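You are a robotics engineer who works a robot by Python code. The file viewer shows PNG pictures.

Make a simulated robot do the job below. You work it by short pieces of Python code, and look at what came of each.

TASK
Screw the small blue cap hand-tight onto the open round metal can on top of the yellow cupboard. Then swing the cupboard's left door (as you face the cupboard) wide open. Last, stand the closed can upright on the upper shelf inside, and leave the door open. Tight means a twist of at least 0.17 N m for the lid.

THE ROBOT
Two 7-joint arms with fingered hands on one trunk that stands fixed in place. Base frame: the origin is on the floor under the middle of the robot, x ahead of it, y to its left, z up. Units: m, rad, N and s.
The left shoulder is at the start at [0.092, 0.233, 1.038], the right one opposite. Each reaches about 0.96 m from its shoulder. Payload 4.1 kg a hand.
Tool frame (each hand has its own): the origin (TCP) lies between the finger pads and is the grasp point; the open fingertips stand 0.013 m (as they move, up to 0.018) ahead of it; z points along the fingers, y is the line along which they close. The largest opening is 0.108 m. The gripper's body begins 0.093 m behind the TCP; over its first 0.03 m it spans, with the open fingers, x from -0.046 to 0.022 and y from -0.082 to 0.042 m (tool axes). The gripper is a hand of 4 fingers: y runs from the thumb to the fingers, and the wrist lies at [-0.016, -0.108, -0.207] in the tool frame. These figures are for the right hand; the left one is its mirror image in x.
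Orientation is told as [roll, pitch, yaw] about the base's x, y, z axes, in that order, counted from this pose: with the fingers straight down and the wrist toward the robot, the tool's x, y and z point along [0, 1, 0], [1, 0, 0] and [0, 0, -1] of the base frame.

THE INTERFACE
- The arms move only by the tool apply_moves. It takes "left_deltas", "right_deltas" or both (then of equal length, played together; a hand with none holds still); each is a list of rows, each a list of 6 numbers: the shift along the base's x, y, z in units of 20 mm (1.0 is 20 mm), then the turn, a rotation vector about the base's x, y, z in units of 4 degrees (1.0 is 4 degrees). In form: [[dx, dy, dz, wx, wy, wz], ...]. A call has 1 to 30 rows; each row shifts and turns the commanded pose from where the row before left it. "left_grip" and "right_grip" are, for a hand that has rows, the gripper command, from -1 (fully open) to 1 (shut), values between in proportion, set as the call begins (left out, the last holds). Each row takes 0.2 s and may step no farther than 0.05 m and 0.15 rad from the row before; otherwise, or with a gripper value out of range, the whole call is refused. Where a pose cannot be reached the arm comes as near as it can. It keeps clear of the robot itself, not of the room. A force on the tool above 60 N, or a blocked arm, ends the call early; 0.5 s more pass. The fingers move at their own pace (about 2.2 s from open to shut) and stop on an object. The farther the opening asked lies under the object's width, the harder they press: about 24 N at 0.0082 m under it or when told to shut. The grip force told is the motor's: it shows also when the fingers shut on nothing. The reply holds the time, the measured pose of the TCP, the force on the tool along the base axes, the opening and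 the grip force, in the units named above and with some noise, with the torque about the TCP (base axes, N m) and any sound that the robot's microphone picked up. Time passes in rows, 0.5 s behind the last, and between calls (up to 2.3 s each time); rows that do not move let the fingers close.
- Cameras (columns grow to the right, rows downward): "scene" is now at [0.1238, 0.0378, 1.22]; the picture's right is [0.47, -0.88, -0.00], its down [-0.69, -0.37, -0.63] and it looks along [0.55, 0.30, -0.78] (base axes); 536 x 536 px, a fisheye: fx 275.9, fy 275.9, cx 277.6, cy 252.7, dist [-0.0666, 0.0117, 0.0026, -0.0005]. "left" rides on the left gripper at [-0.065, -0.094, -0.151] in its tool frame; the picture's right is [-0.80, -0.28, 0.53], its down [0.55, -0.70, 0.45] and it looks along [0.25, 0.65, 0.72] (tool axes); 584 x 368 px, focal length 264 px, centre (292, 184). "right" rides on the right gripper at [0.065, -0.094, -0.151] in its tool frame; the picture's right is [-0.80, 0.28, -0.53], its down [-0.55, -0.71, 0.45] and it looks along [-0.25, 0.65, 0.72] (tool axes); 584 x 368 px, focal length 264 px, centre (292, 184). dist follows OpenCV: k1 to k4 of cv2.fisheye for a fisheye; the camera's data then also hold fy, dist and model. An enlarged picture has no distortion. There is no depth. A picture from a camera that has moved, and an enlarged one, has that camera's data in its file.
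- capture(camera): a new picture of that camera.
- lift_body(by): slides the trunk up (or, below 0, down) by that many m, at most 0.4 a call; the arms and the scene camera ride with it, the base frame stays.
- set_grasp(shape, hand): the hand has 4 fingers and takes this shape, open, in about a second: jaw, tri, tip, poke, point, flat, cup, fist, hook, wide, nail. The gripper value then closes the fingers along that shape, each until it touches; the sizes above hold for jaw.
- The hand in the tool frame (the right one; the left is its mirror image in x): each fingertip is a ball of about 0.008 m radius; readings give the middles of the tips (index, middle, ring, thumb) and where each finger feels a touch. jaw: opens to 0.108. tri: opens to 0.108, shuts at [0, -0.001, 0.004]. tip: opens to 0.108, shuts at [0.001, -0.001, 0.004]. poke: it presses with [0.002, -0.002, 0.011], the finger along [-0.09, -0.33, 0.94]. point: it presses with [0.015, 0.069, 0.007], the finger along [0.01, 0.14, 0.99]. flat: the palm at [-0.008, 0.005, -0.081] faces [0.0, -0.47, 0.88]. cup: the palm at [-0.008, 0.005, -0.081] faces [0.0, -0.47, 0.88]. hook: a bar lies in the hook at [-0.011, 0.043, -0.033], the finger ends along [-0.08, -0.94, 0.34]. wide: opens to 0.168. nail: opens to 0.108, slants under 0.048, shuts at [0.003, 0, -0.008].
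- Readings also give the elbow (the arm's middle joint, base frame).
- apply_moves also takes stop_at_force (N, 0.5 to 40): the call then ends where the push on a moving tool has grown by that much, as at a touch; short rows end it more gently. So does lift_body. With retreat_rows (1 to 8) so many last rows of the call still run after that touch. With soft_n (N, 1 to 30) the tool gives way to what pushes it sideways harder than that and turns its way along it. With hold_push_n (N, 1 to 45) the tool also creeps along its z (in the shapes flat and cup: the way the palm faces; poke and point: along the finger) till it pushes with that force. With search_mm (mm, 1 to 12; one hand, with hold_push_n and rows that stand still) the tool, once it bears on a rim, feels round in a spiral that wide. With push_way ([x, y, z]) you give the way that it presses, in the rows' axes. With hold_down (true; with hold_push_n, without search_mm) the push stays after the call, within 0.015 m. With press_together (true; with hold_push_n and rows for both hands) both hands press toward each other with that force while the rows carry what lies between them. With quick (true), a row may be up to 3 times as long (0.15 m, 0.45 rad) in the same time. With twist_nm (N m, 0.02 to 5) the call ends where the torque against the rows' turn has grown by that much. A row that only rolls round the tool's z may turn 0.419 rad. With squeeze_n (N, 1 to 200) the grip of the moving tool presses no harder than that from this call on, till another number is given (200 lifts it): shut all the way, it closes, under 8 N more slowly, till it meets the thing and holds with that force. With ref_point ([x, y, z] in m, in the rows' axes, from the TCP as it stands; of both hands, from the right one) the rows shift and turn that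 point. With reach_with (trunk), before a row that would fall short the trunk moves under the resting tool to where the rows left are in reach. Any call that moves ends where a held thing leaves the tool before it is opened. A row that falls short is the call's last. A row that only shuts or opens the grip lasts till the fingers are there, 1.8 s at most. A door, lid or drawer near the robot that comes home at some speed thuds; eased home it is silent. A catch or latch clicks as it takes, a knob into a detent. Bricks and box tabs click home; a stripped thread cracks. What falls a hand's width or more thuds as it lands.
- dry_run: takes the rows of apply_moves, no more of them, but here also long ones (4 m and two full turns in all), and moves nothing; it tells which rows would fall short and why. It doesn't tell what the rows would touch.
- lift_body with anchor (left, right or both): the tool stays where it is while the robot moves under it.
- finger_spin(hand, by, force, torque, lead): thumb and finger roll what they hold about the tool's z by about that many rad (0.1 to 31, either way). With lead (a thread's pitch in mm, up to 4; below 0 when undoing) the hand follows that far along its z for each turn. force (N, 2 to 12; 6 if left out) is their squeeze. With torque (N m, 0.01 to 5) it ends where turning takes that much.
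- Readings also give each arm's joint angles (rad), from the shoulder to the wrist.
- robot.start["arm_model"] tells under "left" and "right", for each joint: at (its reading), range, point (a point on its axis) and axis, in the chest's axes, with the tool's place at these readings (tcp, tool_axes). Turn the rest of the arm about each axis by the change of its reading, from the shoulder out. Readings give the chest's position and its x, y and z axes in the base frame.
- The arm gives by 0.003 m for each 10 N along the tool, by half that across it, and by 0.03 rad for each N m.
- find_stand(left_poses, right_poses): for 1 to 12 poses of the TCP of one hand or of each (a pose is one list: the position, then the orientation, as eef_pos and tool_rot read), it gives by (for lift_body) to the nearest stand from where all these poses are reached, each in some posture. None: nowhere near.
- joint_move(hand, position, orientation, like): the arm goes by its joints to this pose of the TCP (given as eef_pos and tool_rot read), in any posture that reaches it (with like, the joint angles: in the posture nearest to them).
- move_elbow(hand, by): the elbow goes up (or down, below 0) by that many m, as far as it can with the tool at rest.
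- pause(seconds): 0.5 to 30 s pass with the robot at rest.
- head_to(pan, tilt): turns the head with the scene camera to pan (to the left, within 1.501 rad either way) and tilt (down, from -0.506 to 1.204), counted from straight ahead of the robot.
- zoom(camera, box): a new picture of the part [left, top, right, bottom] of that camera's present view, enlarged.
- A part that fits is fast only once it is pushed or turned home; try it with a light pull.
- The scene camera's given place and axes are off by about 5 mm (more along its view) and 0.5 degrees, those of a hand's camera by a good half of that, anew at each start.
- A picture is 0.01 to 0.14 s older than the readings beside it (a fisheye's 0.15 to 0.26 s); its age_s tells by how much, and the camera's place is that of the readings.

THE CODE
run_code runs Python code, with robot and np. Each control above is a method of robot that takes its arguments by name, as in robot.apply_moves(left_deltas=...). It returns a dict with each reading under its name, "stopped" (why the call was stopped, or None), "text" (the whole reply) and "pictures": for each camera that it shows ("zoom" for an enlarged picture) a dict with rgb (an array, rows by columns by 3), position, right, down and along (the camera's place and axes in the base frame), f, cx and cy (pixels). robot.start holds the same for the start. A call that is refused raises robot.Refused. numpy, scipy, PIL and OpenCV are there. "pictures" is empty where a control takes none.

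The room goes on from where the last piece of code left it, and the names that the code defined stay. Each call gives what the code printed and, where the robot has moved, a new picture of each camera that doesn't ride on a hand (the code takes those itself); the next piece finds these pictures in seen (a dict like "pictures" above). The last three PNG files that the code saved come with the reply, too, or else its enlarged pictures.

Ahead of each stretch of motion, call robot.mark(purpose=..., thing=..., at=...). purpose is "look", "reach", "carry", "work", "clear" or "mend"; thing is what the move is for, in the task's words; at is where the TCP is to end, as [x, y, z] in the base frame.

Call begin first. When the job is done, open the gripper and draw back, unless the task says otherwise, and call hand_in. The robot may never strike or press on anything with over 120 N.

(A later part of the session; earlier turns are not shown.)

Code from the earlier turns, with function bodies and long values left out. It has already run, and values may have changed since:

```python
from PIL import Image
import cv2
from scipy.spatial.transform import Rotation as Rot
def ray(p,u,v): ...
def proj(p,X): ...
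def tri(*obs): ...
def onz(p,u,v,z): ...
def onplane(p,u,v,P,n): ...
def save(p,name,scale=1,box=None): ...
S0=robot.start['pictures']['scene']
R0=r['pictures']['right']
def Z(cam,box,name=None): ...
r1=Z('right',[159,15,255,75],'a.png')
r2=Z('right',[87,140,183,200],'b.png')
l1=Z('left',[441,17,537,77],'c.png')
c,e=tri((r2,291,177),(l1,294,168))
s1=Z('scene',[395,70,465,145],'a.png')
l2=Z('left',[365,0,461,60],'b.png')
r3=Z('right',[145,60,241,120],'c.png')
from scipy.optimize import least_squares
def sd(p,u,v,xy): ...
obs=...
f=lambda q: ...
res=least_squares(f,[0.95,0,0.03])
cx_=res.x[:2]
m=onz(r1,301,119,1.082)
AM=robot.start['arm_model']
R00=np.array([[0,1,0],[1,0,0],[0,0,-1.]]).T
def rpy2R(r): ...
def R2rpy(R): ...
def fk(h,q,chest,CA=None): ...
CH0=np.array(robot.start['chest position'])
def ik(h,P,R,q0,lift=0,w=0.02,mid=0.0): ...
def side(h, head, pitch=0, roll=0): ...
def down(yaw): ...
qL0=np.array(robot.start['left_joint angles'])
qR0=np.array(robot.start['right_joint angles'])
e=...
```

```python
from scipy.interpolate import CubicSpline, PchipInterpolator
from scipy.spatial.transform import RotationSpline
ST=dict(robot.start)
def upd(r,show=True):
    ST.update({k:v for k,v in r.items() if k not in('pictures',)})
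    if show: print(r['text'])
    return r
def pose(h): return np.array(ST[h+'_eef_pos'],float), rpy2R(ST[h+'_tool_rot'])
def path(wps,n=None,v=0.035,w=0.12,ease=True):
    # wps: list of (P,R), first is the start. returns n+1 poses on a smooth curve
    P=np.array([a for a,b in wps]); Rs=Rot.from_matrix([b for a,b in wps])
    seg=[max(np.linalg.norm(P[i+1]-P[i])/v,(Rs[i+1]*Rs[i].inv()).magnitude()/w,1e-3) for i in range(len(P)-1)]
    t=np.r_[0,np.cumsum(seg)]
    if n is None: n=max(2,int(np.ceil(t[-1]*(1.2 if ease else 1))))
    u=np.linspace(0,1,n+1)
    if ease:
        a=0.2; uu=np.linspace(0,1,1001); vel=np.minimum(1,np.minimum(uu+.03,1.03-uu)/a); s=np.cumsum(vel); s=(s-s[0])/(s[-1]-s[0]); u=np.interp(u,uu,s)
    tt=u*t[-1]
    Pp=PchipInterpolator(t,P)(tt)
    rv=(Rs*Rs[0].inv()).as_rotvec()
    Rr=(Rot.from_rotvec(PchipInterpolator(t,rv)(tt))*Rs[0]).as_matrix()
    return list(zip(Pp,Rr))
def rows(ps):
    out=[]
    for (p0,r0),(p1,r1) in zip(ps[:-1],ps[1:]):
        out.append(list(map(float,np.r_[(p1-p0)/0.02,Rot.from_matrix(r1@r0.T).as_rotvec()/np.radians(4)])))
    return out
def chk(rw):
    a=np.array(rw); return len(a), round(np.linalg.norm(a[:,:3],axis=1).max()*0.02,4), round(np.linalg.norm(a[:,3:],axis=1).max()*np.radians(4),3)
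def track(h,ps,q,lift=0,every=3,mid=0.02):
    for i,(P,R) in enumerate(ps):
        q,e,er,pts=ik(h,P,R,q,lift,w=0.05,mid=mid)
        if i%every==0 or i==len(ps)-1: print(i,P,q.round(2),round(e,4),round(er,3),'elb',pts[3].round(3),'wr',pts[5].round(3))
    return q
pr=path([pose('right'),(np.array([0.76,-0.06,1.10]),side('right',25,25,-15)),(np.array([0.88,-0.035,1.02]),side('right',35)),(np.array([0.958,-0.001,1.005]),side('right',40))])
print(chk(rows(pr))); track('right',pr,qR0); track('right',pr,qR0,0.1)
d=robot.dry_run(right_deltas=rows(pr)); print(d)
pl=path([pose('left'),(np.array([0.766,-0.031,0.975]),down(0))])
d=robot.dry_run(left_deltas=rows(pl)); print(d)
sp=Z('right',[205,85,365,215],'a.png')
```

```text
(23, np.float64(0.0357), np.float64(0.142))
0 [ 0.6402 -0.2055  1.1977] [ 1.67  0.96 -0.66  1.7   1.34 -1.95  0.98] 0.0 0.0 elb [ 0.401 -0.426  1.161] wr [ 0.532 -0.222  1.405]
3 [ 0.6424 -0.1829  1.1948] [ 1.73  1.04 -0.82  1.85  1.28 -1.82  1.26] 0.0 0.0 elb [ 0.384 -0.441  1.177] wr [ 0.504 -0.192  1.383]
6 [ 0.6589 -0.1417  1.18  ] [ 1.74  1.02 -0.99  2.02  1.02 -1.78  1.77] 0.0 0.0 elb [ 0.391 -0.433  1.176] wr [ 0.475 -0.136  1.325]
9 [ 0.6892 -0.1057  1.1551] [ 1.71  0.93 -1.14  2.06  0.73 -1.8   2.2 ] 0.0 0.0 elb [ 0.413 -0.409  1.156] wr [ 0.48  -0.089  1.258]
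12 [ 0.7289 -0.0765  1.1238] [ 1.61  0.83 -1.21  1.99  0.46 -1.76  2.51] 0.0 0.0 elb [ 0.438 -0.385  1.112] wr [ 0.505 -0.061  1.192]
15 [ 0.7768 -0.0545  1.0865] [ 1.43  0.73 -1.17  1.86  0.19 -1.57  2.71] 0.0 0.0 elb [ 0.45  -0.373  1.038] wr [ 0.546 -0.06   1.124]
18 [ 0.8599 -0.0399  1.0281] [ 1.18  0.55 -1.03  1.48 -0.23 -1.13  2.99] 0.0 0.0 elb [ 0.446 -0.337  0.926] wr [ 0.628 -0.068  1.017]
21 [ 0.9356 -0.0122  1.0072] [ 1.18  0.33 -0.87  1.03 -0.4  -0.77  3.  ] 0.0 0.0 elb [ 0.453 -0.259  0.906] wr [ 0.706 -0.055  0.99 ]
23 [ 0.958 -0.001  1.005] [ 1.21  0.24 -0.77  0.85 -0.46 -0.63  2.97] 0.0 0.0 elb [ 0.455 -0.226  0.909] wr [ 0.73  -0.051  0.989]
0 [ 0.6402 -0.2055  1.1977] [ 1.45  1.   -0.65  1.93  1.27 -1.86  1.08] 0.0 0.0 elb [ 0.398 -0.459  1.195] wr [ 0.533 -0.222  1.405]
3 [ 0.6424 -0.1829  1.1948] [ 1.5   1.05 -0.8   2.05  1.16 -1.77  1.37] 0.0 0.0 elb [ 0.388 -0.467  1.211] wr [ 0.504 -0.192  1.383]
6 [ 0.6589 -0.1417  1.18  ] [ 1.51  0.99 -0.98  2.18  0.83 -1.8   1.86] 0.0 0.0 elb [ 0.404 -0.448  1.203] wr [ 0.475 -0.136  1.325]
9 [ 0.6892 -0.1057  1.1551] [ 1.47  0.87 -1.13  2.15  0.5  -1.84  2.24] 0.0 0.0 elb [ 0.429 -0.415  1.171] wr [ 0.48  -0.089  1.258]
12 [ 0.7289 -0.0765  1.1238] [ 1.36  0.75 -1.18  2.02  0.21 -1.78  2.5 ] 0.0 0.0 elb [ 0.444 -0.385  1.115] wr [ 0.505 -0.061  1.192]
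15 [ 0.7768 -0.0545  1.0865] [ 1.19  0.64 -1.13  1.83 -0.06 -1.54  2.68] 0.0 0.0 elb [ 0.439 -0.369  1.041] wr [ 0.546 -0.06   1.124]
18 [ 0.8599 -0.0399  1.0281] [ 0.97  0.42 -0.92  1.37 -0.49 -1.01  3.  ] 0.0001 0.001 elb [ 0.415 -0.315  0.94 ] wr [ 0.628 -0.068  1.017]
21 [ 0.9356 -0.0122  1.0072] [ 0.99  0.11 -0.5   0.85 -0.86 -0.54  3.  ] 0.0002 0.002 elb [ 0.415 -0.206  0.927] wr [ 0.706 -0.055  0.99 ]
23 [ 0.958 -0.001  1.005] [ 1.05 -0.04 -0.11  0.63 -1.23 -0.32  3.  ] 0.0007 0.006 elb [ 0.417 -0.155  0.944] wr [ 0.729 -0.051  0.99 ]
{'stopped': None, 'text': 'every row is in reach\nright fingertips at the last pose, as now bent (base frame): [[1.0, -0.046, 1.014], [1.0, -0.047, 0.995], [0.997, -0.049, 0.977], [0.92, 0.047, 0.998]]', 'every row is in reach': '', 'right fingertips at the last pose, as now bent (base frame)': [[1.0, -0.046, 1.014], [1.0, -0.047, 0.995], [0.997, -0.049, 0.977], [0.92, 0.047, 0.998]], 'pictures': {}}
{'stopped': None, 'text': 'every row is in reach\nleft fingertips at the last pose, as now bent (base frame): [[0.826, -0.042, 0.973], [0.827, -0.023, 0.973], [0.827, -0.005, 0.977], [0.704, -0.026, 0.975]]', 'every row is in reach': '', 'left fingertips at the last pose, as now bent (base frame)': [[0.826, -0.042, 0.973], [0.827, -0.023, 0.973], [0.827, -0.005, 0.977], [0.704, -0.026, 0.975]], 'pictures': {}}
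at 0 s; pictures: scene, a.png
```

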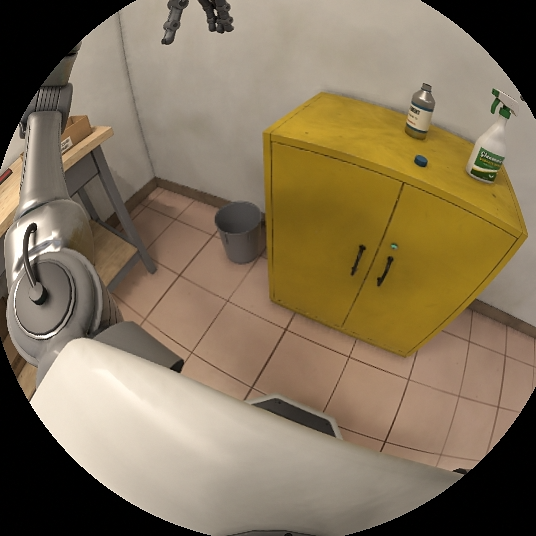

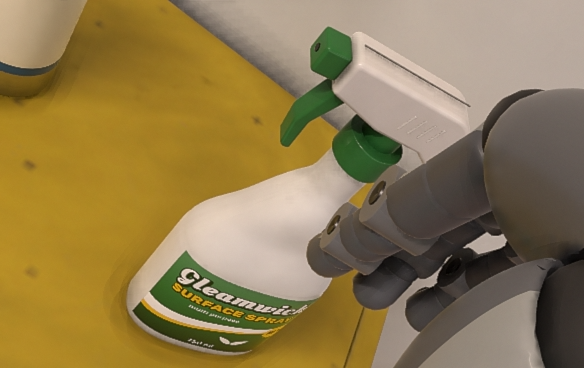

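```python
def links(h,q,chest):
    m=AM[h]; R=np.eye(3); t=np.zeros(3); pts=[];ax=[]
    for i in range(7):
        a=np.array(m['axis'][i]); a=a/np.linalg.norm(a); p=np.array(m['point'][i])
        pts.append(R@p+t); ax.append(R@a)
        Ri=Rot.from_rotvec(a*(q[i]-m['at'][i])).as_matrix()
        t=R@(p-Ri@p)+t; R=R@Ri
    C=np.array(robot.start['chest axes']).T
    pts=np.array(pts)@C.T+chest; ax=np.array(ax)@C.T
    W5=pts[4]+ax[4]*((pts[5]-pts[4])@ax[4])
    return dict(sh=pts[1],elb=pts[3],f0=pts[4],W5=W5,W6=pts[5],W7=pts[6])
def boxd(X,lo,hi):
    X=np.atleast_2d(X); return np.linalg.norm(np.maximum(0,np.maximum(np.array(lo)-X,X-np.array(hi))),axis=1)
CUP=([0.68,-0.365,0],[1.12,0.37,0.908]); SPR=([0.80,-0.29,0.9],[0.89,-0.165,1.18])
def armpts(L):
    return np.vstack([np.linspace(L[a],L[b],8) for a,b in(('elb','f0'),('f0','W5'),('W5','W6'),('W6','W7'))])
for h,q in(('left',qL0),):
    L=links(h,q,CH0); print({k:(v.round(3),proj(S0,v).round()) for k,v in L.items()})
rng=np.random.default_rng(0)
def family(h,P,R,lift,n=40):
    rg=np.array(AM[h]['range']); out=[]
    for i in range(n):
        q,e,er,pts=ik(h,P,R,rng.uniform(rg[:,0],rg[:,1]),lift,w=0.003)
        if e<1e-3 and er<0.01: out.append(q)
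    return sorted(out,key=lambda q:(q[5]>0,q[2]))
for lift in (0,0.1):
  for hd,pt in((40,0),(40,12)):
    print('lift',lift,hd,pt)
    for q in family('right',np.array([0.958,0,1.005]),side('right',hd,pt),lift,25):
        L=links('right',q,CH0+[0,0,lift]); A=armpts(L)
        print(q.round(2),L['elb'].round(2),L['W5'].round(3),L['W6'].round(3),boxd(A,*CUP).min().round(3),boxd(A,*SPR).min().round(3))
```

```text
] [ 0.733 -0.112  1.007] [ 0.73  -0.05   0.989] 0.06 0.085
[ 1.12  0.01  0.15  1.01  2.86  0.53 -1.3 ] [ 0.44 -0.17  0.87] [ 0.733 -0.112  1.006] [ 0.73  -0.05   0.989] 0.059 0.085
[ 1.12  0.    0.17  1.01  2.86  0.53 -1.32] [ 0.43 -0.17  0.87] [ 0.733 -0.113  1.005] [ 0.73  -0.05   0.989] 0.058 0.085
[ 1.12 -0.    0.17  1.01  2.86  0.52 -1.32] [ 0.43 -0.17  0.87] [ 0.733 -0.113  1.005] [ 0.73  -0.05   0.989] 0.058 0.085
[ 1.4  -0.4   1.36  0.89 -2.86  0.23 -2.95] [ 0.4  -0.03  0.92] [ 0.731 -0.062  0.924] [ 0.73  -0.05   0.988] 0.015 0.118
[ 1.4  -0.4   1.36  0.89 -2.86  0.23 -2.95] [ 0.4  -0.03  0.92] [ 0.731 -0.062  0.924] [ 0.73  -0.05   0.988] 0.015 0.118
[ 1.4  -0.4   1.36  0.89 -2.86  0.23 -2.95] [ 0.4  -0.03  0.92] [ 0.731 -0.062  0.924] [ 0.73  -0.05   0.988] 0.015 0.118
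[ 1.4  -0.4   1.36  0.89 -2.86  0.23 -2.96] [ 0.4  -0.03  0.92] [ 0.731 -0.062  0.924] [ 0.73  -0.05   0.988] 0.015 0.118
[ 1.86 -0.34  2.4   0.78 -2.22  0.28  1.87] [ 0.4  -0.01  1.05] [0.727 0.012 0.97 ] [ 0.73  -0.05   0.989] 0.062 0.119
lift 0 40 12
[ 1.45  0.44 -1.34  0.99  0.11 -0.77  3.  ] [ 0.47 -0.27  1.  ] [ 0.72  -0.049  0.968] [ 0.731 -0.049  1.032] 0.06 0.119
[ 1.45  0.44 -1.34  0.99  0.11 -0.77  3.  ] [ 0.47 -0.27  1.  ] [ 0.72  -0.049  0.968] [ 0.731 -0.049  1.032] 0.06 0.119
[ 1.45  0.44 -1.34  0.99  0.11 -0.77  3.  ] [ 0.47 -0.27  1.  ] [ 0.72  -0.049  0.968] [ 0.731 -0.049  1.032] 0.06 0.119
[ 1.36  0.39 -1.12  0.97  0.03 -0.79  2.84] [ 0.47 -0.26  0.97] [ 0.72  -0.038  0.969] [ 0.731 -0.049  1.032] 0.061 0.119
[ 1.31  0.33 -0.96  0.95 -0.03 -0.79  2.71] [ 0.47 -0.24  0.95] [ 0.72  -0.03   0.971] [ 0.731 -0.049  1.032] 0.057 0.119
[ 1.27  0.28 -0.83  0.94 -0.09 -0.79  2.61] [ 0.46 -0.23  0.94] [ 0.72  -0.024  0.973] [ 0.731 -0.049  1.032] 0.055 0.119
[ 1.27 -0.22  0.35  0.82 -0.63 -0.61  1.83] [ 0.42 -0.08  0.91] [0.724 0.011 1.008] [ 0.731 -0.049  1.032] 0.075 0.119
[ 1.48 -0.38  1.04  0.79 -0.89 -0.44  1.47] [ 0.41 -0.03  0.96] [0.728 0.016 1.031] [ 0.731 -0.049  1.032] 0.106 0.119
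[ 1.86  0.41 -1.91  0.83 -2.49  0.58 -0.01] [ 0.46 -0.21  1.14] [ 0.741 -0.042  1.096] [ 0.731 -0.049  1.032] 0.115 0.119
[ 1.85  0.42 -1.88  0.83 -2.5   0.59 -0.03] [ 0.46 -0.22  1.14] [ 0.741 -0.043  1.096] [ 0.731 -0.049  1.032] 0.115 0.119
[ 1.69  0.48 -1.47  0.86 -2.67  0.68 -0.29] [ 0.47 -0.25  1.1 ] [ 0.742 -0.06   1.096] [ 0.731 -0.049  1.032] 0.115 0.118
[ 1.49  0.46 -1.01  0.9  -2.86  0.75 -0.59] [ 0.48 -0.27  1.04] [ 0.742 -0.078  1.09 ] [ 0.731 -0.049  1.032] 0.115 0.104
[ 1.49  0.46 -1.01  0.9  -2.86  0.75 -0.59] [ 0.48 -0.27  1.04] [ 0.742 -0.078  1.09 ] [ 0.731 -0.049  1.032] 0.115 0.104
[ 1.49  0.46 -1.01  0.9  -2.86  0.75 -0.59] [ 0.48 -0.27  1.04] [ 0.742 -0.078  1.09 ] [ 0.731 -0.049  1.032] 0.115 0.104
[ 1.19 -0.1   0.42  1.02  2.86  0.7  -1.7 ] [ 0.43 -0.13  0.89] [ 0.733 -0.114  1.032] [ 0.731 -0.049  1.032] 0.08 0.084
[ 1.19 -0.1   0.42  1.02  2.86  0.7  -1.7 ] [ 0.43 -0.13  0.89] [ 0.733 -0.114  1.032] [ 0.731 -0.049  1.032] 0.08 0.084
[ 1.24 -0.23  0.72  1.04  2.8   0.63 -1.95] [ 0.42 -0.09  0.9 ] [ 0.731 -0.113  1.016] [ 0.731 -0.049  1.032] 0.075 0.087
lift 0.1 40 0
[ 1.64  0.31 -2.35  0.84 -0.01 -0.76 -2.05] [ 0.48 -0.21  1.14] [ 0.733 -0.108  0.959] [ 0.73  -0.05   0.989] 0.051 0.088
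[ 1.35  0.36 -1.58  0.76 -0.38 -0.69 -2.54] [ 0.47 -0.25  1.05] [ 0.732 -0.087  0.935] [ 0.73  -0.05   0.989] 0.027 0.104
[ 1.33  0.35 -1.54  0.75 -0.4  -0.68 -2.57] [ 0.47 -0.25  1.05] [ 0.732 -0.085  0.934] [ 0.73  -0.05   0.989] 0.026 0.105
[ 1.14  0.21 -0.88  0.68 -0.76 -0.54 -2.93] [ 0.44 -0.22  0.98] [ 0.731 -0.064  0.925] [ 0.73  -0.05   0.989] 0.017 0.119
[ 1.06 -0.11  0.13  0.61 -1.46 -0.24  3.  ] [ 0.41 -0.14  0.95] [ 0.729 -0.041  0.924] [ 0.73  -0.05   0.989] 0.015 0.119
[ 1.06 -0.11  0.13  0.61 -1.46 -0.24  3.  ] [ 0.41 -0.14  0.95] [ 0.729 -0.041  0.924] [ 0.73  -0.05   0.989] 0.015 0.119
[ 1.06 -0.12  0.16  0.61 -1.49 -0.23  3.  ] [ 0.41 -0.13  0.95] [ 0.729 -0.041  0.924] [ 0.73  -0.05   0.989] 0.015 0.119
[ 1.07 -0.17  0.34  0.61 -1.66 -0.17  3.  ] [ 0.41 -0.12  0.95] [ 0.729 -0.041  0.924] [ 0.73  -0.05   0.989] 0.015 0.119
[ 1.08 -0.18  0.37  0.61 -1.69 -0.16  3.  ] [ 0.41 -0.12  0.95] [ 0.729 -0.041  0.924] [ 0.73  -0.05   0.989] 0.016 0.119
[ 1.77  0.18 -2.32  0.77 -2.86  0.72  0.86] [ 0.47 -0.15  1.17] [ 0.727 -0.001  1.031] [ 0.73  -0.05   0.989] 0.081 0.119
[ 1.77  0.18 -2.32  0.77 -2.86  0.72  0.86] [ 0.47 -0.15  1.17] [ 0.727 -0.001  1.031] [ 0.73  -0.05   0.989] 0.081 0.119
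[ 1.31  0.36 -1.02  0.91  2.86  0.69 -0.05] [ 0.47 -0.26  1.05] [ 0.73  -0.053  1.054] [ 0.73  -0.05   0.989] 0.081 0.119
[ 1.31  0.36 -1.02  0.91  2.86  0.69 -0.05] [ 0.47 -0.26  1.05] [ 0.73  -0.053  1.054] [ 0.73  -0.05   0.989] 0.081 0.119
[ 1.31  0.36 -1.02  0.91  2.86  0.69 -0.05] [ 0.47 -0.26  1.05] [ 0.73  -0.054  1.054] [ 0.73  -0.05   0.989] 0.081 0.119
[ 1.09  0.19 -0.37  0.94  2.7   0.53 -0.61] [ 0.44 -0.23  0.97] [ 0.732 -0.088  1.042] [ 0.73  -0.05   0.989] 0.081 0.103
[ 1.02 -0.02  0.14  0.93  2.73  0.36 -1.17] [ 0.42 -0.17  0.94] [ 0.733 -0.11   1.014] [ 0.73  -0.05   0.989] 0.081 0.087
[ 1.02 -0.02  0.15  0.93  2.73  0.36 -1.19] [ 0.42 -0.17  0.94] [ 0.733 -0.11   1.013] [ 0.73  -0.05   0.989] 0.081 0.086
[ 1.5  -0.4   1.73  0.62 -1.51  0.18  1.68] [ 0.4  -0.03  1.05] [0.727 0.015 0.982] [ 0.73  -0.05   0.989] 0.074 0.119
lift 0.1 40 12
[ 1.78  0.31 -2.5   0.95  0.22 -0.62 -2.19] [ 0.47 -0.2   1.19] [ 0.728 -0.107  1.002] [ 0.731 -0.049  1.032] 0.094 0.092
[ 1.73  0.35 -2.36  0.95  0.19 -0.64 -2.31] [ 0.47 -0.22  1.18] [ 0.727 -0.103  0.995] [ 0.731 -0.049  1.032] 0.087 0.096
[ 1.71  0.36 -2.31  0.94  0.18 -0.65 -2.36] [ 0.48 -0.22  1.17] [ 0.726 -0.101  0.992] [ 0.731 -0.049  1.032] 0.084 0.098
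[ 1.53  0.42 -1.87  0.92  0.06 -0.69 -2.72] [ 0.48 -0.25  1.12] [ 0.723 -0.084  0.977] [ 0.731 -0.049  1.032] 0.069 0.112
[ 1.52  0.42 -1.85  0.92  0.05 -0.69 -2.73] [ 0.48 -0.26  1.11] [ 0.723 -0.083  0.977] [ 0.731 -0.049  1.032] 0.069 0.113
[ 1.49  0.42 -1.79  0.91  0.04 -0.7  -2.78] [ 0.47 -0.26  1.11] [ 0.723 -0.08   0.975] [ 0.731 -0.049  1.032] 0.067 0.115
[ 1.37  0.4  -1.51  0.89 -0.06 -0.7  -3.  ] [ 0.47 -0.26  1.07] [ 0.721 -0.067  0.97 ] [ 0.731 -0.049  1.032] 0.062 0.119
[ 1.22  0.3  -1.09  0.85 -0.21 -0.69  2.97] [ 0.46 -0.24  1.01] [ 0.72  -0.047  0.968] [ 0.731 -0.049  1.032] 0.06 0.119
[ 1.19  0.26 -0.97  0.83 -0.26 -0.67  2.88] [ 0.45 -0.23  1.  ] [ 0.72  -0.041  0.968] [ 0.731 -0.049  1.032] 0.06 0.119
[ 1.11  0.13 -0.6   0.8  -0.42 -0.62  2.62] [ 0.44 -0.2   0.97] [ 0.72  -0.025  0.973] [ 0.731 -0.049  1.032] 0.061 0.119
[ 1.11 -0.17  0.13  0.74 -0.74 -0.47  2.14] [ 0.41 -0.11  0.96] [0.722 0.    0.991] [ 0.731 -0.049  1.032] 0.073 0.119
[ 1.22 -0.33  0.67  0.72 -0.93 -0.34  1.83] [ 0.4  -0.06  0.99] [0.724 0.011 1.008] [ 0.731 -0.049  1.032] 0.092 0.119
[ 1.36 -0.4   1.1   0.71 -1.03 -0.24  1.56] [ 0.4  -0.03  1.02] [0.727 0.015 1.024] [ 0.731 -0.049  1.032] 0.113 0.119
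[ 1.36 -0.4   1.1   0.71 -1.03 -0.24  1.56] [ 0.4  -0.03  1.02] [0.727 0.015 1.024] [ 0.731 -0.049  1.032] 0.113 0.119
[ 1.75 -0.36  2.    0.79 -0.46 -0.17  0.29] [ 0.41 -0.02  1.12] [ 0.74  -0.023  1.091] [ 0.731 -0.049  1.032] 0.115 0.119
[ 1.75 -0.36  2.    0.8  -0.46 -0.17  0.28] [ 0.41 -0.02  1.12] [ 0.74  -0.023  1.091] [ 0.731 -0.049  1.032] 0.115 0.119
[ 1.8   0.27 -2.16  0.78 -2.63  0.58  0.37] [ 0.47 -0.17  1.2 ] [ 0.739 -0.018  1.089] [ 0.731 -0.049  1.032] 0.115 0.119
[ 1.63  0.39 -1.66  0.83 -2.83  0.66  0.02] [ 0.48 -0.23  1.16] [ 0.741 -0.039  1.096] [ 0.731 -0.049  1.032] 0.115 0.119
[ 1.6   0.4  -1.58  0.84 -2.86  0.67 -0.03] [ 0.48 -0.23  1.15] [ 0.741 -0.043  1.096] [ 0.731 -0.049  1.032] 0.115 0.119
[ 1.6   0.4  -1.58  0.84 -2.86  0.67 -0.03] [ 0.48 -0.23  1.15] [ 0.741 -0.043  1.096] [ 0.731 -0.049  1.032] 0.115 0.119
[ 1.6   0.4  -1.58  0.84 -2.86  0.67 -0.03] [ 0.48 -0.24  1.15] [ 0.741 -0.043  1.096] [ 0.731 -0.049  1.032] 0.115 0.119
[ 1.1  -0.23  0.66  0.96  2.86  0.46 -1.95] [ 0.41 -0.11  0.95] [ 0.731 -0.113  1.016] [ 0.731 -0.049  1.032] 0.091 0.087
at 0 s; pictures: none, as the robot has not moved
```

```python
def track(h,ps,q,lift=0,every=3,mid=0.02,boxes=None):
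    boxes=boxes or (CUP,SPR)
    for i,(P,R) in enumerate(ps):
        q,e,er,pts=ik(h,P,R,q,lift,w=0.05,mid=mid)
        if i%every==0 or i==len(ps)-1:
            L=links(h,q,CH0+[0,0,lift]);A=armpts(L)
            print(i,P.round(3),q.round(2),round(e,4),round(er,3),'elb',L['elb'].round(2),'W5',L['W5'].round(2),[boxd(A,*b).min().round(3).item() for b in boxes])
    return q
robot.mark(purpose='reach',thing='small blue cap',at=[0.766,-0.031,0.922])
r=upd(robot.set_grasp(shape='tip',hand='left'),False); print(r['left_fingertips'],r['left_opening'])
pl=path([pose('left'),(np.array([0.70,0.04,1.06]),down(0)),(np.array([0.766,-0.031,0.965]),down(0))])
print(chk(rows(pl))); track('left',pl,qL0)
r=upd(robot.apply_moves(left_deltas=rows(pl),left_grip=0.0))
Lc=robot.capture(camera='left')['pictures']['left']; save(Lc,'a.png',1.5)
Rc=Z('right',[55,90,215,200],'b.png')
```

```text
[[-0.0007, 0.0593, 0.0039], [0.0104, -0.0037, -0.0458], [0.0275, -0.0074, -0.057], [0.0076, -0.0613, 0.0018]] 0.1039
(19, np.float64(0.0356), np.float64(0.0))
0 [0.464 0.346 1.202] [ 1.55  1.49 -0.46  1.68 -1.53  1.97 -2.54] 0.0 0.0 elb [0.25 0.56 1.17] W5 [0.39 0.42 1.43] [0.538, 0.694]
3 [0.499 0.297 1.195] [ 1.7   1.41 -0.67  1.68 -1.55  1.89 -2.46] 0.0 0.0 elb [0.27 0.54 1.19] W5 [0.42 0.36 1.43] [0.516, 0.634]
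6 [0.559 0.215 1.169] [ 1.81  1.22 -0.88  1.62 -1.62  1.77 -2.34] 0.0 0.0 elb [0.33 0.49 1.2 ] W5 [0.49 0.28 1.4 ] [0.467, 0.529]
9 [0.617 0.14  1.132] [ 1.85  1.05 -1.05  1.52 -1.68  1.65 -2.26] 0.0 0.0 elb [0.38 0.43 1.21] W5 [0.55 0.2  1.37] [0.411, 0.428]
12 [0.672 0.073 1.086] [ 1.87  0.86 -1.17  1.37 -1.74  1.53 -2.23] 0.0 0.0 elb [0.41 0.37 1.2 ] W5 [0.6  0.13 1.32] [0.351, 0.333]
15 [0.724 0.013 1.032] [ 1.85  0.68 -1.27  1.17 -1.78  1.41 -2.23] 0.0 0.0 elb [0.44 0.31 1.18] W5 [0.66 0.07 1.27] [0.289, 0.247]
18 [ 0.762 -0.027  0.972] [ 1.81  0.53 -1.33  1.   -1.81  1.3  -2.25] 0.0 0.0 elb [0.46 0.26 1.15] W5 [0.69 0.03 1.21] [0.227, 0.192]
19 [ 0.766 -0.031  0.965] [ 1.81  0.51 -1.35  0.98 -1.81  1.28 -2.25] 0.0 0.0 elb [0.46 0.25 1.15] W5 [0.7  0.03 1.2 ] [0.22, 0.186]
time_s: 5.8
left_eef_pos: [0.7639, -0.0324, 0.9659]
left_tool_rot: [0.0, -0.001, 0.0]
left_force: [0.4, -0.2, -0.6]
left_wrist_torque: [0.0, 0.01, -0.01]
left_opening: 0.0539
left_grip_force: 0.1
left_shape: tip
left_fingertips: [[-0.0009, 0.0337, 0.0042], [0.0097, -0.0034, -0.0506], [0.0268, -0.0078, -0.0595], [0.0026, -0.0351, 0.0034]]
left_joint angles: [1.723, 0.497, -1.133, 1.019, -1.988, 1.396, -2.262]
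left_elbow: [0.4684, 0.2565, 1.1223]
right_eef_pos: [0.6406, -0.2077, 1.1977]
right_tool_rot: [0.001, 0.002, 0.0]
right_force: [-0.3, -0.1, -0.1]
right_wrist_torque: [0.02, -0.02, 0.03]
right_opening: 0.1077
right_grip_force: 0.1
right_shape: jaw
right_fingertips: [[0.0088, 0.0612, 0.0043], [-0.01, 0.0623, 0.0037], [-0.028, 0.0612, -0.0002], [-0.0068, -0.0609, 0.002]]
right_joint angles: [1.651, 0.934, -0.593, 1.71, 1.304, -2.005, 0.977]
right_elbow: [0.4077, -0.4171, 1.1518]
left joints allow a turn about the tool's z of: [0.524, -1.047]
trunk travel left (down, up): [-0.525, 0.415]
chest position: [0.0055, -0.0004, 1.0181]
chest axes: [[1.0, 0.0, -0.005], [0.0, 1.0, 0.0009], [0.005, -0.0009, 1.0]]
head pan, tilt: [0.489, 0.89]
at 6 s; pictures: scene, a.png, b.png
```

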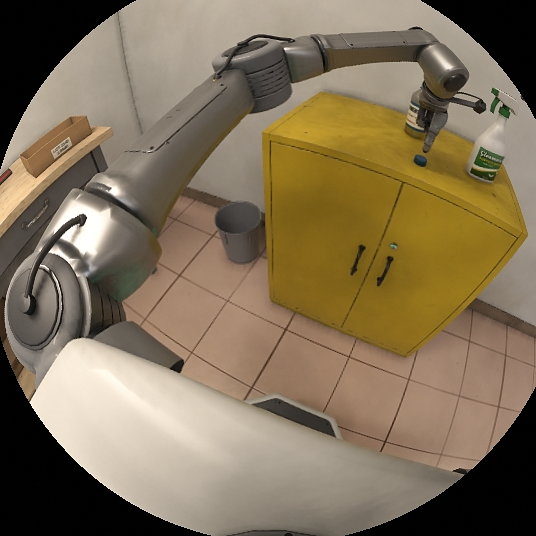

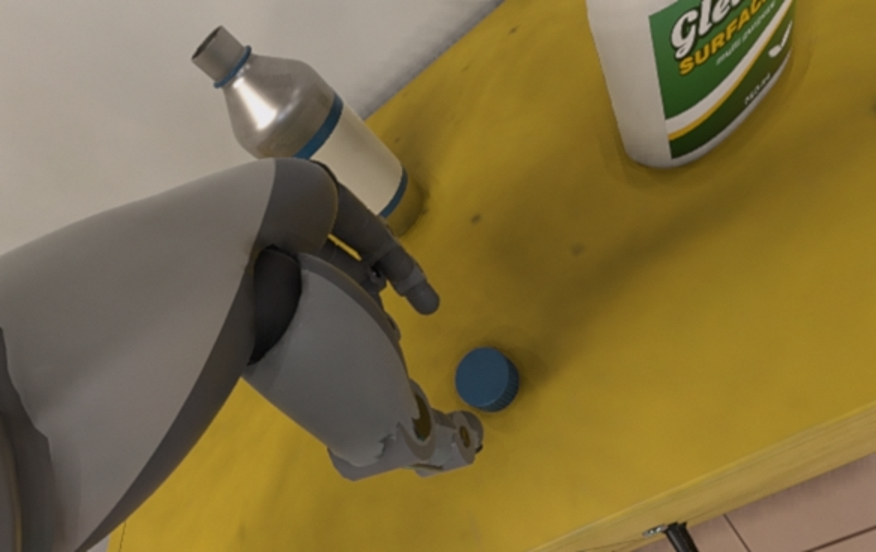

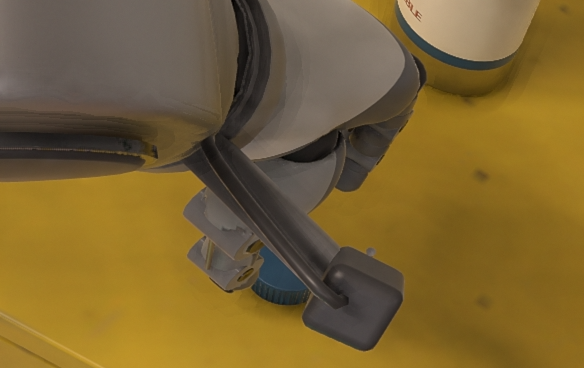

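```python
l3=Z('left',[250,180,400,310],'a.png')
l4=Z('left',[110,5,206,65],'b.png')
P,R=pose('left')
tips=np.array(ST['left_fingertips'])@R.T+P
print(tips,[proj(l3,t) for t in tips], proj(l3,c), proj(l4,[0.9515,-0.0064,1.08]))
print({k:v for k,v in l3.items() if k!='rgb'})
```

```text
[[ 0.7976 -0.0333  0.9617]
 [ 0.7604 -0.0227  1.0165]
 [ 0.756  -0.0056  1.0254]
 [ 0.7288 -0.0298  0.9625]] [array([180.787 ,  59.7541]), array([ 38.4025, 115.9589]), array([-55.184 , 163.1211]), array([248.3641, 297.156 ])] [276.6169 197.9629] [193.141  172.9531]
{'position': array([ 0.6681, -0.0976,  1.1168]), 'right': array([-0.2808, -0.7981, -0.533 ]), 'down': array([-0.705 ,  0.5483, -0.4497]), 'along': array([ 0.6512,  0.2495, -0.7167]), 'f': 748.7, 'cx': 198.6, 'cy': 11.3, 'age_s': 0.053}
at 6 s; pictures: a.png, b.png
```

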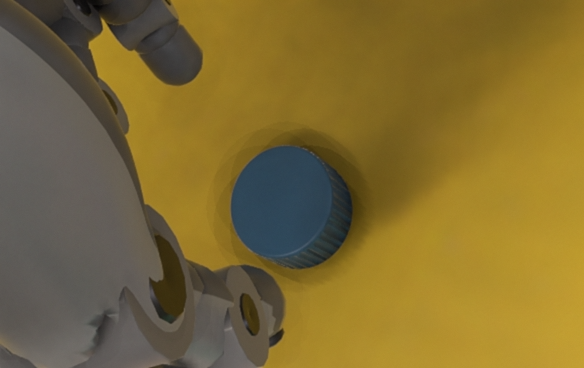

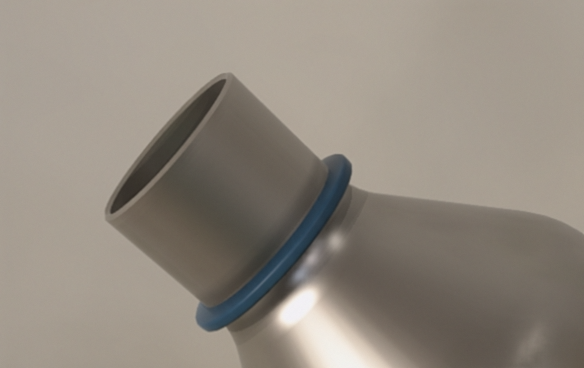

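```python
print(tri((l3,282,201),(l1,294,168)), tri((l3,282,201),(r2,291,177)), tri((l3,282,201),(r2,291,177),(l1,294,168)))
print('mouth',tri((l4,168,146.5),(r1,301,119)), tri((l4,168,146.5),(s1,228,202)))
def circ(C,rad,n=72,axis=None):
    a=np.linspace(0,2*np.pi,n,endpoint=False)
    if axis is None: e1,e2=np.array([1.,0,0]),np.array([0,1.,0])
    else:
        e1=np.cross(axis,[0,1,0]); e1/=np.linalg.norm(e1); e2=np.cross(axis,e1)
    return np.array(C)+rad*(np.outer(np.cos(a),e1)+np.outer(np.sin(a),e2))
def overlay(p,curves,name,scale=1.5):
    im=cv2.resize(np.ascontiguousarray(p['rgb']),None,fx=scale,fy=scale,interpolation=cv2.INTER_CUBIC)
    for cv in curves:
        for X in np.atleast_2d(cv):
            u,v=(proj(p,X)+0.0)*scale
            if abs(u)<5000 and abs(v)<5000: cv2.circle(im,(int(round(u)),int(round(v))),1,(255,0,0),-1)
    Image.fromarray(im).save(name)
for zz in (0.921,0.923,0.925): print(onz(l3,282,201,zz))
cc=onz(l3,282,201,0.9235)
overlay(l3,[circ(cc,0.0163),circ(cc-[0,0,0.0135],0.0163)],'a.png')
```

```text
(array([ 0.7654, -0.0317,  0.9218]), [0.0006, 0.0006]) (array([ 0.77  , -0.0289,  0.9138]), [0.0011, 0.0011]) (array([ 0.7658, -0.0314,  0.9222]), [0.0012, 0.0012, 0.0])
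mouth (array([ 0.944, -0.009,  1.085]), [0.0002, 0.0002]) (array([0.9776, 0.0018, 1.0799]), [0.0012, 0.0012])
[ 0.7652 -0.0317  0.921 ]
[ 0.7642 -0.0324  0.923 ]
[ 0.7632 -0.0331  0.925 ]
at 6 s; pictures: a.png
```

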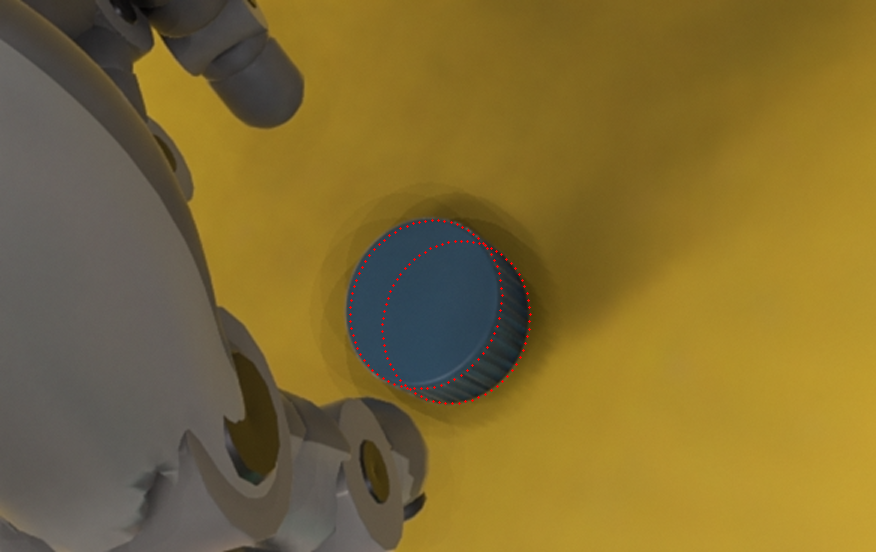

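```python
pl=path([pose('left'),(np.array([0.7655,-0.032,0.9215]),down(0))],n=5)
r=upd(robot.apply_moves(left_deltas=rows(pl),left_grip=0.1,stop_at_force=4),False)
def brief(r,hs=('left','right')):
    print('t',r.get('time_s'),'stopped:',r['stopped'])
    for h in hs:
        print(h,{k[len(h)+1:]:v for k,v in r.items() if k.startswith(h+'_') or k.startswith(h+' ')})
    print({k:v for k,v in r.items() if not k.startswith(('left','right')) and k not in('text','pictures','stopped','time_s','chest axes')})
brief(r,('left',))
l5=Z('left',[230,160,380,290],'a.png')
```

```text
t 8.0 stopped: None
left {'eef_pos': [0.7656, -0.032, 0.9207], 'tool_rot': [0.0, -0.001, 0.0], 'force': [-0.4, 0.2, 0.1], 'wrist_torque': [0.04, 0.01, 0.02], 'opening': 0.0478, 'grip_force': 0.1, 'shape': 'tip', 'fingertips': [[-0.0002, 0.0318, 0.0037], [0.0097, -0.0034, -0.0506], [0.0275, -0.0069, -0.0595], [0.0031, -0.0319, 0.004]], 'joint angles': [1.667, 0.496, -1.164, 1.058, -2.019, 1.347, -2.217], 'elbow': [0.4702, 0.2631, 1.1027], "joints allow a turn about the tool's z of": [0.524, -1.047]}
{'trunk travel left (down, up)': [-0.525, 0.415], 'chest position': [0.0056, -0.0004, 1.0181], 'head pan, tilt': [0.489, 0.89]}
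at 8 s; pictures: scene, a.png
```

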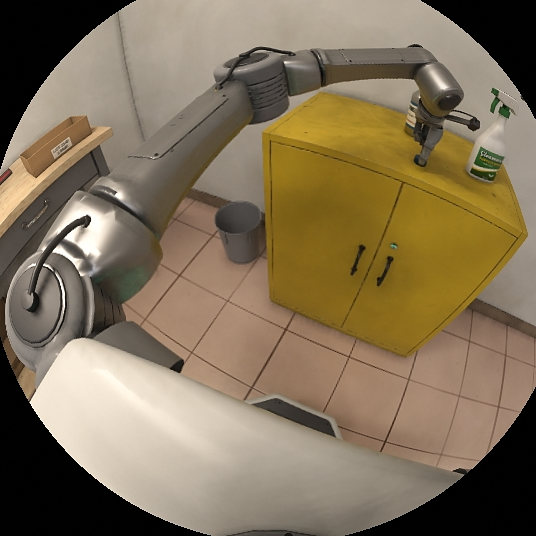

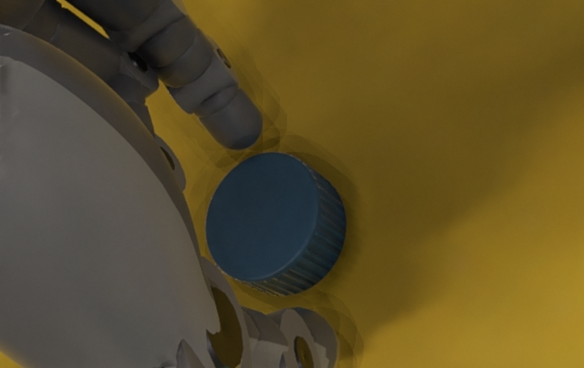

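```python
print(tri((l5,262,217),(l3,282,201)), onz(l5,262,217,0.922))
P,R=pose('left'); tips=np.array(ST['left_fingertips'])@R.T+P; print(tips[[0,3]],tips[[0,3]].mean(0), proj(l5,tips[0]))
cc=onz(l5,262,217,0.922)
overlay(l5,[circ(cc,0.0165),circ(cc-[0,0,0.014],0.0165),tips[[0,3]]],'a.png')
```

```text
(array([ 0.7647, -0.0331,  0.9231]), [0.0009, 0.0009]) [ 0.7659 -0.0333  0.922 ]
[[ 0.7974 -0.0322  0.917 ]
 [ 0.7337 -0.0289  0.9167]] [ 0.7656 -0.0306  0.9168] [235.3583 130.3974]
at 8 s; pictures: a.png
```

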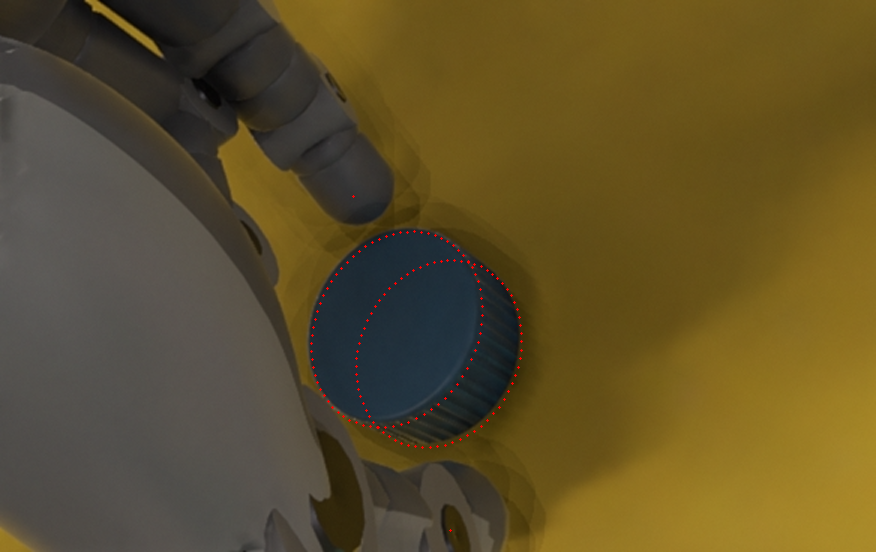

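```python
r=upd(robot.apply_moves(left_deltas=[[0,-0.06,0,0,0,0]]+[[0]*6]*4,left_grip=1.0,squeeze_n=12),False); brief(r,('left',))
l6=Z('left',[230,160,380,290],'a.png')
```

```text
t 9.5 stopped: None
left {'eef_pos': [0.7668, -0.0348, 0.923], 'tool_rot': [0.0, -0.003, 0.0], 'force': [-0.4, -0.4, 2.5], 'mean force': [0.08, -0.22, 0.27], 'wrist_torque': [0.0, 0.02, -0.02], 'opening': 0.0279, 'grip_force': 9.2, 'shape': 'tip', 'fingertips': [[-0.0005, 0.0185, 0.0043], [0.0091, -0.0036, -0.0542], [0.0266, -0.0065, -0.0615], [0.0008, -0.022, 0.0033]], 'touch': [[-0.0003, 0.0151, 0.0062], None, None, [0.0015, -0.0166, 0.0067]], 'joint angles': [1.669, 0.49, -1.164, 1.049, -2.019, 1.347, -2.22], 'elbow': [0.4715, 0.259, 1.1031], "joints allow a turn about the tool's z of": [0.524, -1.047]}
{'trunk travel left (down, up)': [-0.525, 0.415], 'chest position': [0.0053, -0.0004, 1.0182], 'head pan, tilt': [0.489, 0.89]}
at 9 s; pictures: scene, a.png
```

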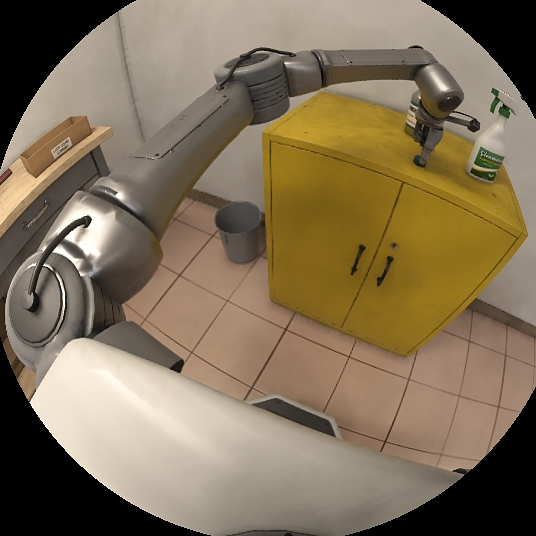

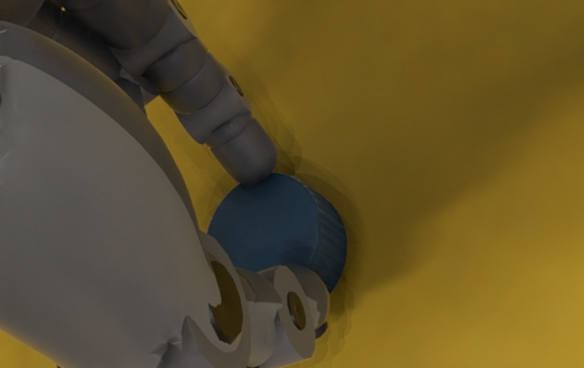

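```python
s2=Z('scene',[405,143,437,175],'a.png')
r4=Z('right',[90,135,186,195],'b.png')
l7=Z('left',[245,195,341,265])
P,R=pose('left'); tips=np.array(ST['left_fingertips'])@R.T+P
print(proj(s2,tips[0]),proj(s2,tips[3]),proj(s2,cc),proj(r4,tips[0]),proj(r4,tips[3]),proj(r4,cc))
overlay(l7,[circ(cc,0.0165),circ(cc-[0,0,0.014],0.0165),tips[[0,3]],circ(tips[0],0.008,axis=(tips[0]-l7['position'])/np.linalg.norm(tips[0]-l7['position'])),circ(tips[3],0.008,axis=(tips[3]-l7['position'])/np.linalg.norm(tips[3]-l7['position']))],'c.png')
```

```text
[309.2641 257.9644] [289.3759 320.7826] [299.842 276.926] [322.1633 168.083 ] [214.4755 267.498 ] [268.5596 206.0795]
at 9 s; pictures: a.png, b.png, c.png
```

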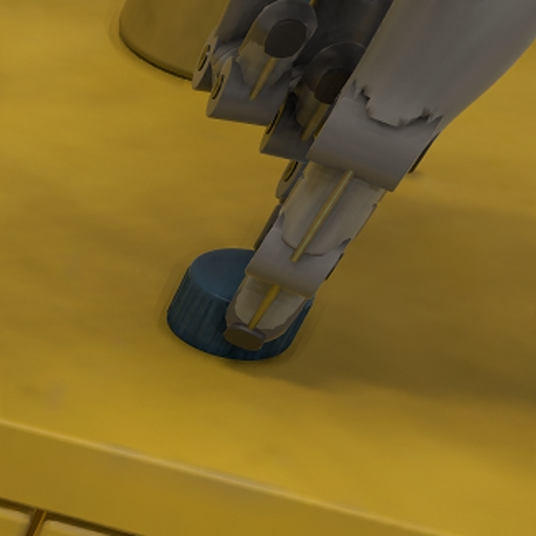

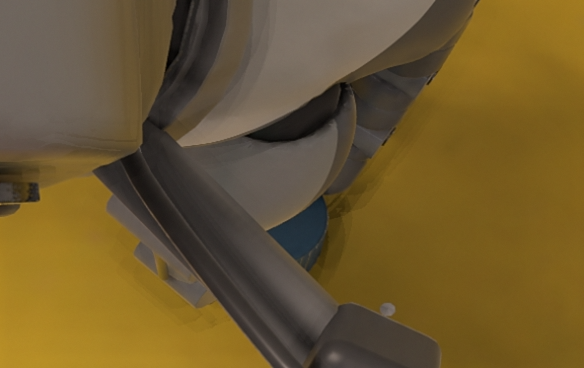

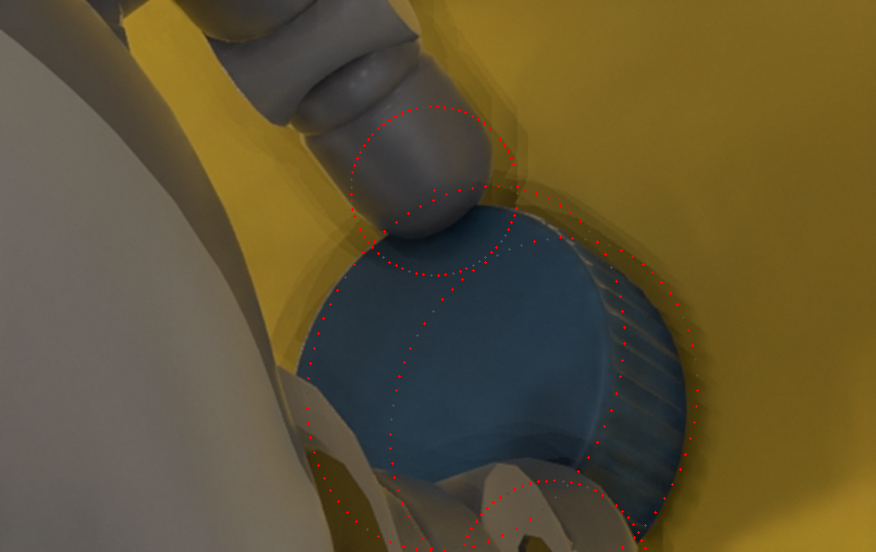

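```python
def bluemask(p):
    a=cv2.GaussianBlur(p['rgb'].astype(np.float32),(0,0),0.8); 
    s=(a[...,2]-a[...,0])/(a.sum(2)+10)
    return s
def outline(p,seed,thr=None):
    a=cv2.GaussianBlur(p['rgb'].astype(np.float32),(0,0),0.7); s=a[...,2]-a[...,0]
    m=(s>(thr if thr is not None else -25)).astype(np.uint8)
    m=cv2.morphologyEx(m,cv2.MORPH_OPEN,np.ones((3,3),np.uint8))
    n,lab=cv2.connectedComponents(m); m=(lab==lab[int(seed[1]),int(seed[0])]).astype(np.uint8)
    cs,_=cv2.findContours(m,cv2.RETR_EXTERNAL,cv2.CHAIN_APPROX_NONE)
    return max(cs,key=len)[:,0,:].astype(float)+0.5
def hull_d(p,C,rad,hh,pts):
    X=np.vstack([circ(C,rad,90),circ(np.array(C)-[0,0,hh],rad,90)])
    d=X-p['position']; uv=np.c_[p['cx']+p['f']*(d@p['right'])/(d@p['along']),p['cy']+p['f']*(d@p['down'])/(d@p['along'])]
    from scipy.spatial import ConvexHull
    eq=ConvexHull(uv).equations
    return (pts@eq[:,:2].T+eq[:,2]).max(1)
for nm,p,seed in(('l1',l1,(294,168)),('r2',r2,(291,177)),('l3',l3,(282,201)),('l5',l5,(262,217))):
    pts=outline(p,seed,-30 if nm in('l1','r2') else -18)
    if nm in('l3','l5'):
        ctr=np.array(seed)+[10,5]; pts=pts[np.linalg.norm(pts-ctr,axis=1)<80]
        if nm=='l5': pts=pts[(pts[:,1]<262)&(pts[:,0]>212)|((pts[:,0]>300)&(pts[:,1]<290))]; pts=pts[pts[:,1]>151]
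        if nm=='l3': pts=pts[pts[:,1]<260]
    for zz in(0.922,0.915):
        s=least_squares(lambda q:hull_d(p,[q[0],q[1],zz],q[2],q[3],pts)+0.5,[0.766,-0.031,0.0165,0.014],loss='soft_l1',x_scale=0.001)
        print(nm,zz,s.x.round(5),np.median(abs(s.fun)).round(2),len(pts))
```

```text
l1 0.922 [ 0.7659 -0.031   0.0167  0.0148] 0.28 387
l1 0.915 [ 0.7724 -0.036   0.017   0.015 ] 0.28 387
r2 0.922 [ 0.767  -0.0311  0.0165  0.0135] 0.28 409
r2 0.915 [ 0.7706 -0.0293  0.0168  0.0137] 0.28 409
l3 0.922 [ 0.7652 -0.0316  0.0167  0.0138] 0.25 287
l3 0.915 [ 0.7687 -0.0293  0.0173  0.0143] 0.25 287
l5 0.922 [ 0.7668 -0.0332  0.0166  0.0142] 0.32 249
l5 0.915 [ 0.7712 -0.0301  0.0174  0.0149] 0.32 249
at 9 s; pictures: none, as the robot has not moved
```

```python
robot.mark(purpose='mend',thing='small blue cap',at=[0.766,-0.032,0.915])
r=upd(robot.apply_moves(left_deltas=[[0]*6,[0,0.05,-0.1,0,0,0],[0,0,-0.125,0,0,0],[0,0,-0.125,0,0,0]],left_grip=0.2,stop_at_force=3),False); brief(r,('left',))
l7=Z('left',[245,190,365,275],'a.png')
s2=Z('scene',[405,143,437,175],'b.png')
```

```text
t 11.4 stopped: None
left {'eef_pos': [0.7661, -0.0324, 0.9153], 'tool_rot': [0.0, -0.001, 0.0], 'force': [0.0, -1.0, -0.2], 'wrist_torque': [0.0, 0.01, 0.02], 'opening': 0.0436, 'grip_force': 0.0, 'shape': 'tip', 'fingertips': [[-0.0004, 0.0288, 0.0047], [0.0093, -0.0041, -0.0513], [0.0273, -0.0068, -0.0596], [0.0024, -0.03, 0.003]], 'joint angles': [1.66, 0.49, -1.169, 1.058, -2.023, 1.34, -2.213], 'elbow': [0.4667, 0.2579, 1.0981], "joints allow a turn about the tool's z of": [0.524, -1.047]}
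{'trunk travel left (down, up)': [-0.525, 0.415], 'chest position': [0.0056, -0.0003, 1.0181], 'head pan, tilt': [0.489, 0.89]}
at 11 s; pictures: scene, a.png, b.png
```

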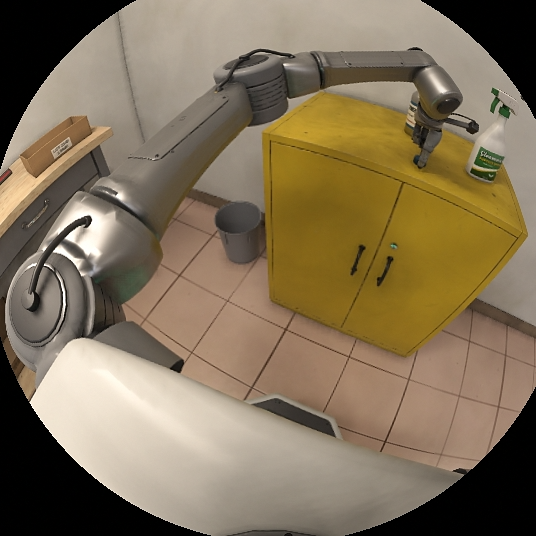

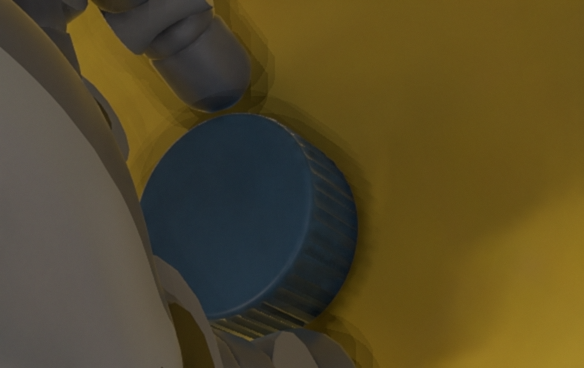

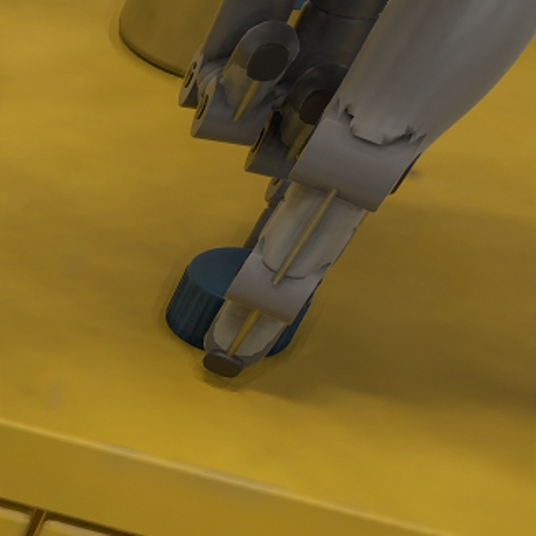

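```python
r=upd(robot.apply_moves(left_deltas=[[0]*6]*3,left_grip=1.0,squeeze_n=12),False); brief(r,('left',))
l8=Z('left',[245,190,365,275],'a.png')
s2=Z('scene',[405,143,437,175],'b.png')
```

```text
t 13.3 stopped: None
left {'eef_pos': [0.7661, -0.0325, 0.9157], 'tool_rot': [0.0, -0.001, 0.0], 'force': [0.6, 0.8, 0.1], 'mean force': [0.05, -0.06, 0.1], 'wrist_torque': [-0.02, 0.0, 0.0], 'opening': 0.0266, 'grip_force': 5.2, 'shape': 'tip', 'fingertips': [[0.0001, 0.0197, 0.005], [0.0093, -0.0034, -0.0598], [0.0273, -0.0054, -0.0691], [0.0013, -0.0234, 0.0031]], 'touch': [[0.0019, 0.0149, 0.0037], None, None, [0.0007, -0.0175, 0.0032]], 'joint angles': [1.66, 0.49, -1.169, 1.058, -2.023, 1.34, -2.211], 'elbow': [0.4667, 0.2579, 1.0981], "joints allow a turn about the tool's z of": [0.524, -1.047]}
{'trunk travel left (down, up)': [-0.525, 0.415], 'chest position': [0.0055, -0.0004, 1.0181], 'head pan, tilt': [0.489, 0.89]}
at 13 s; pictures: scene, a.png, b.png
```

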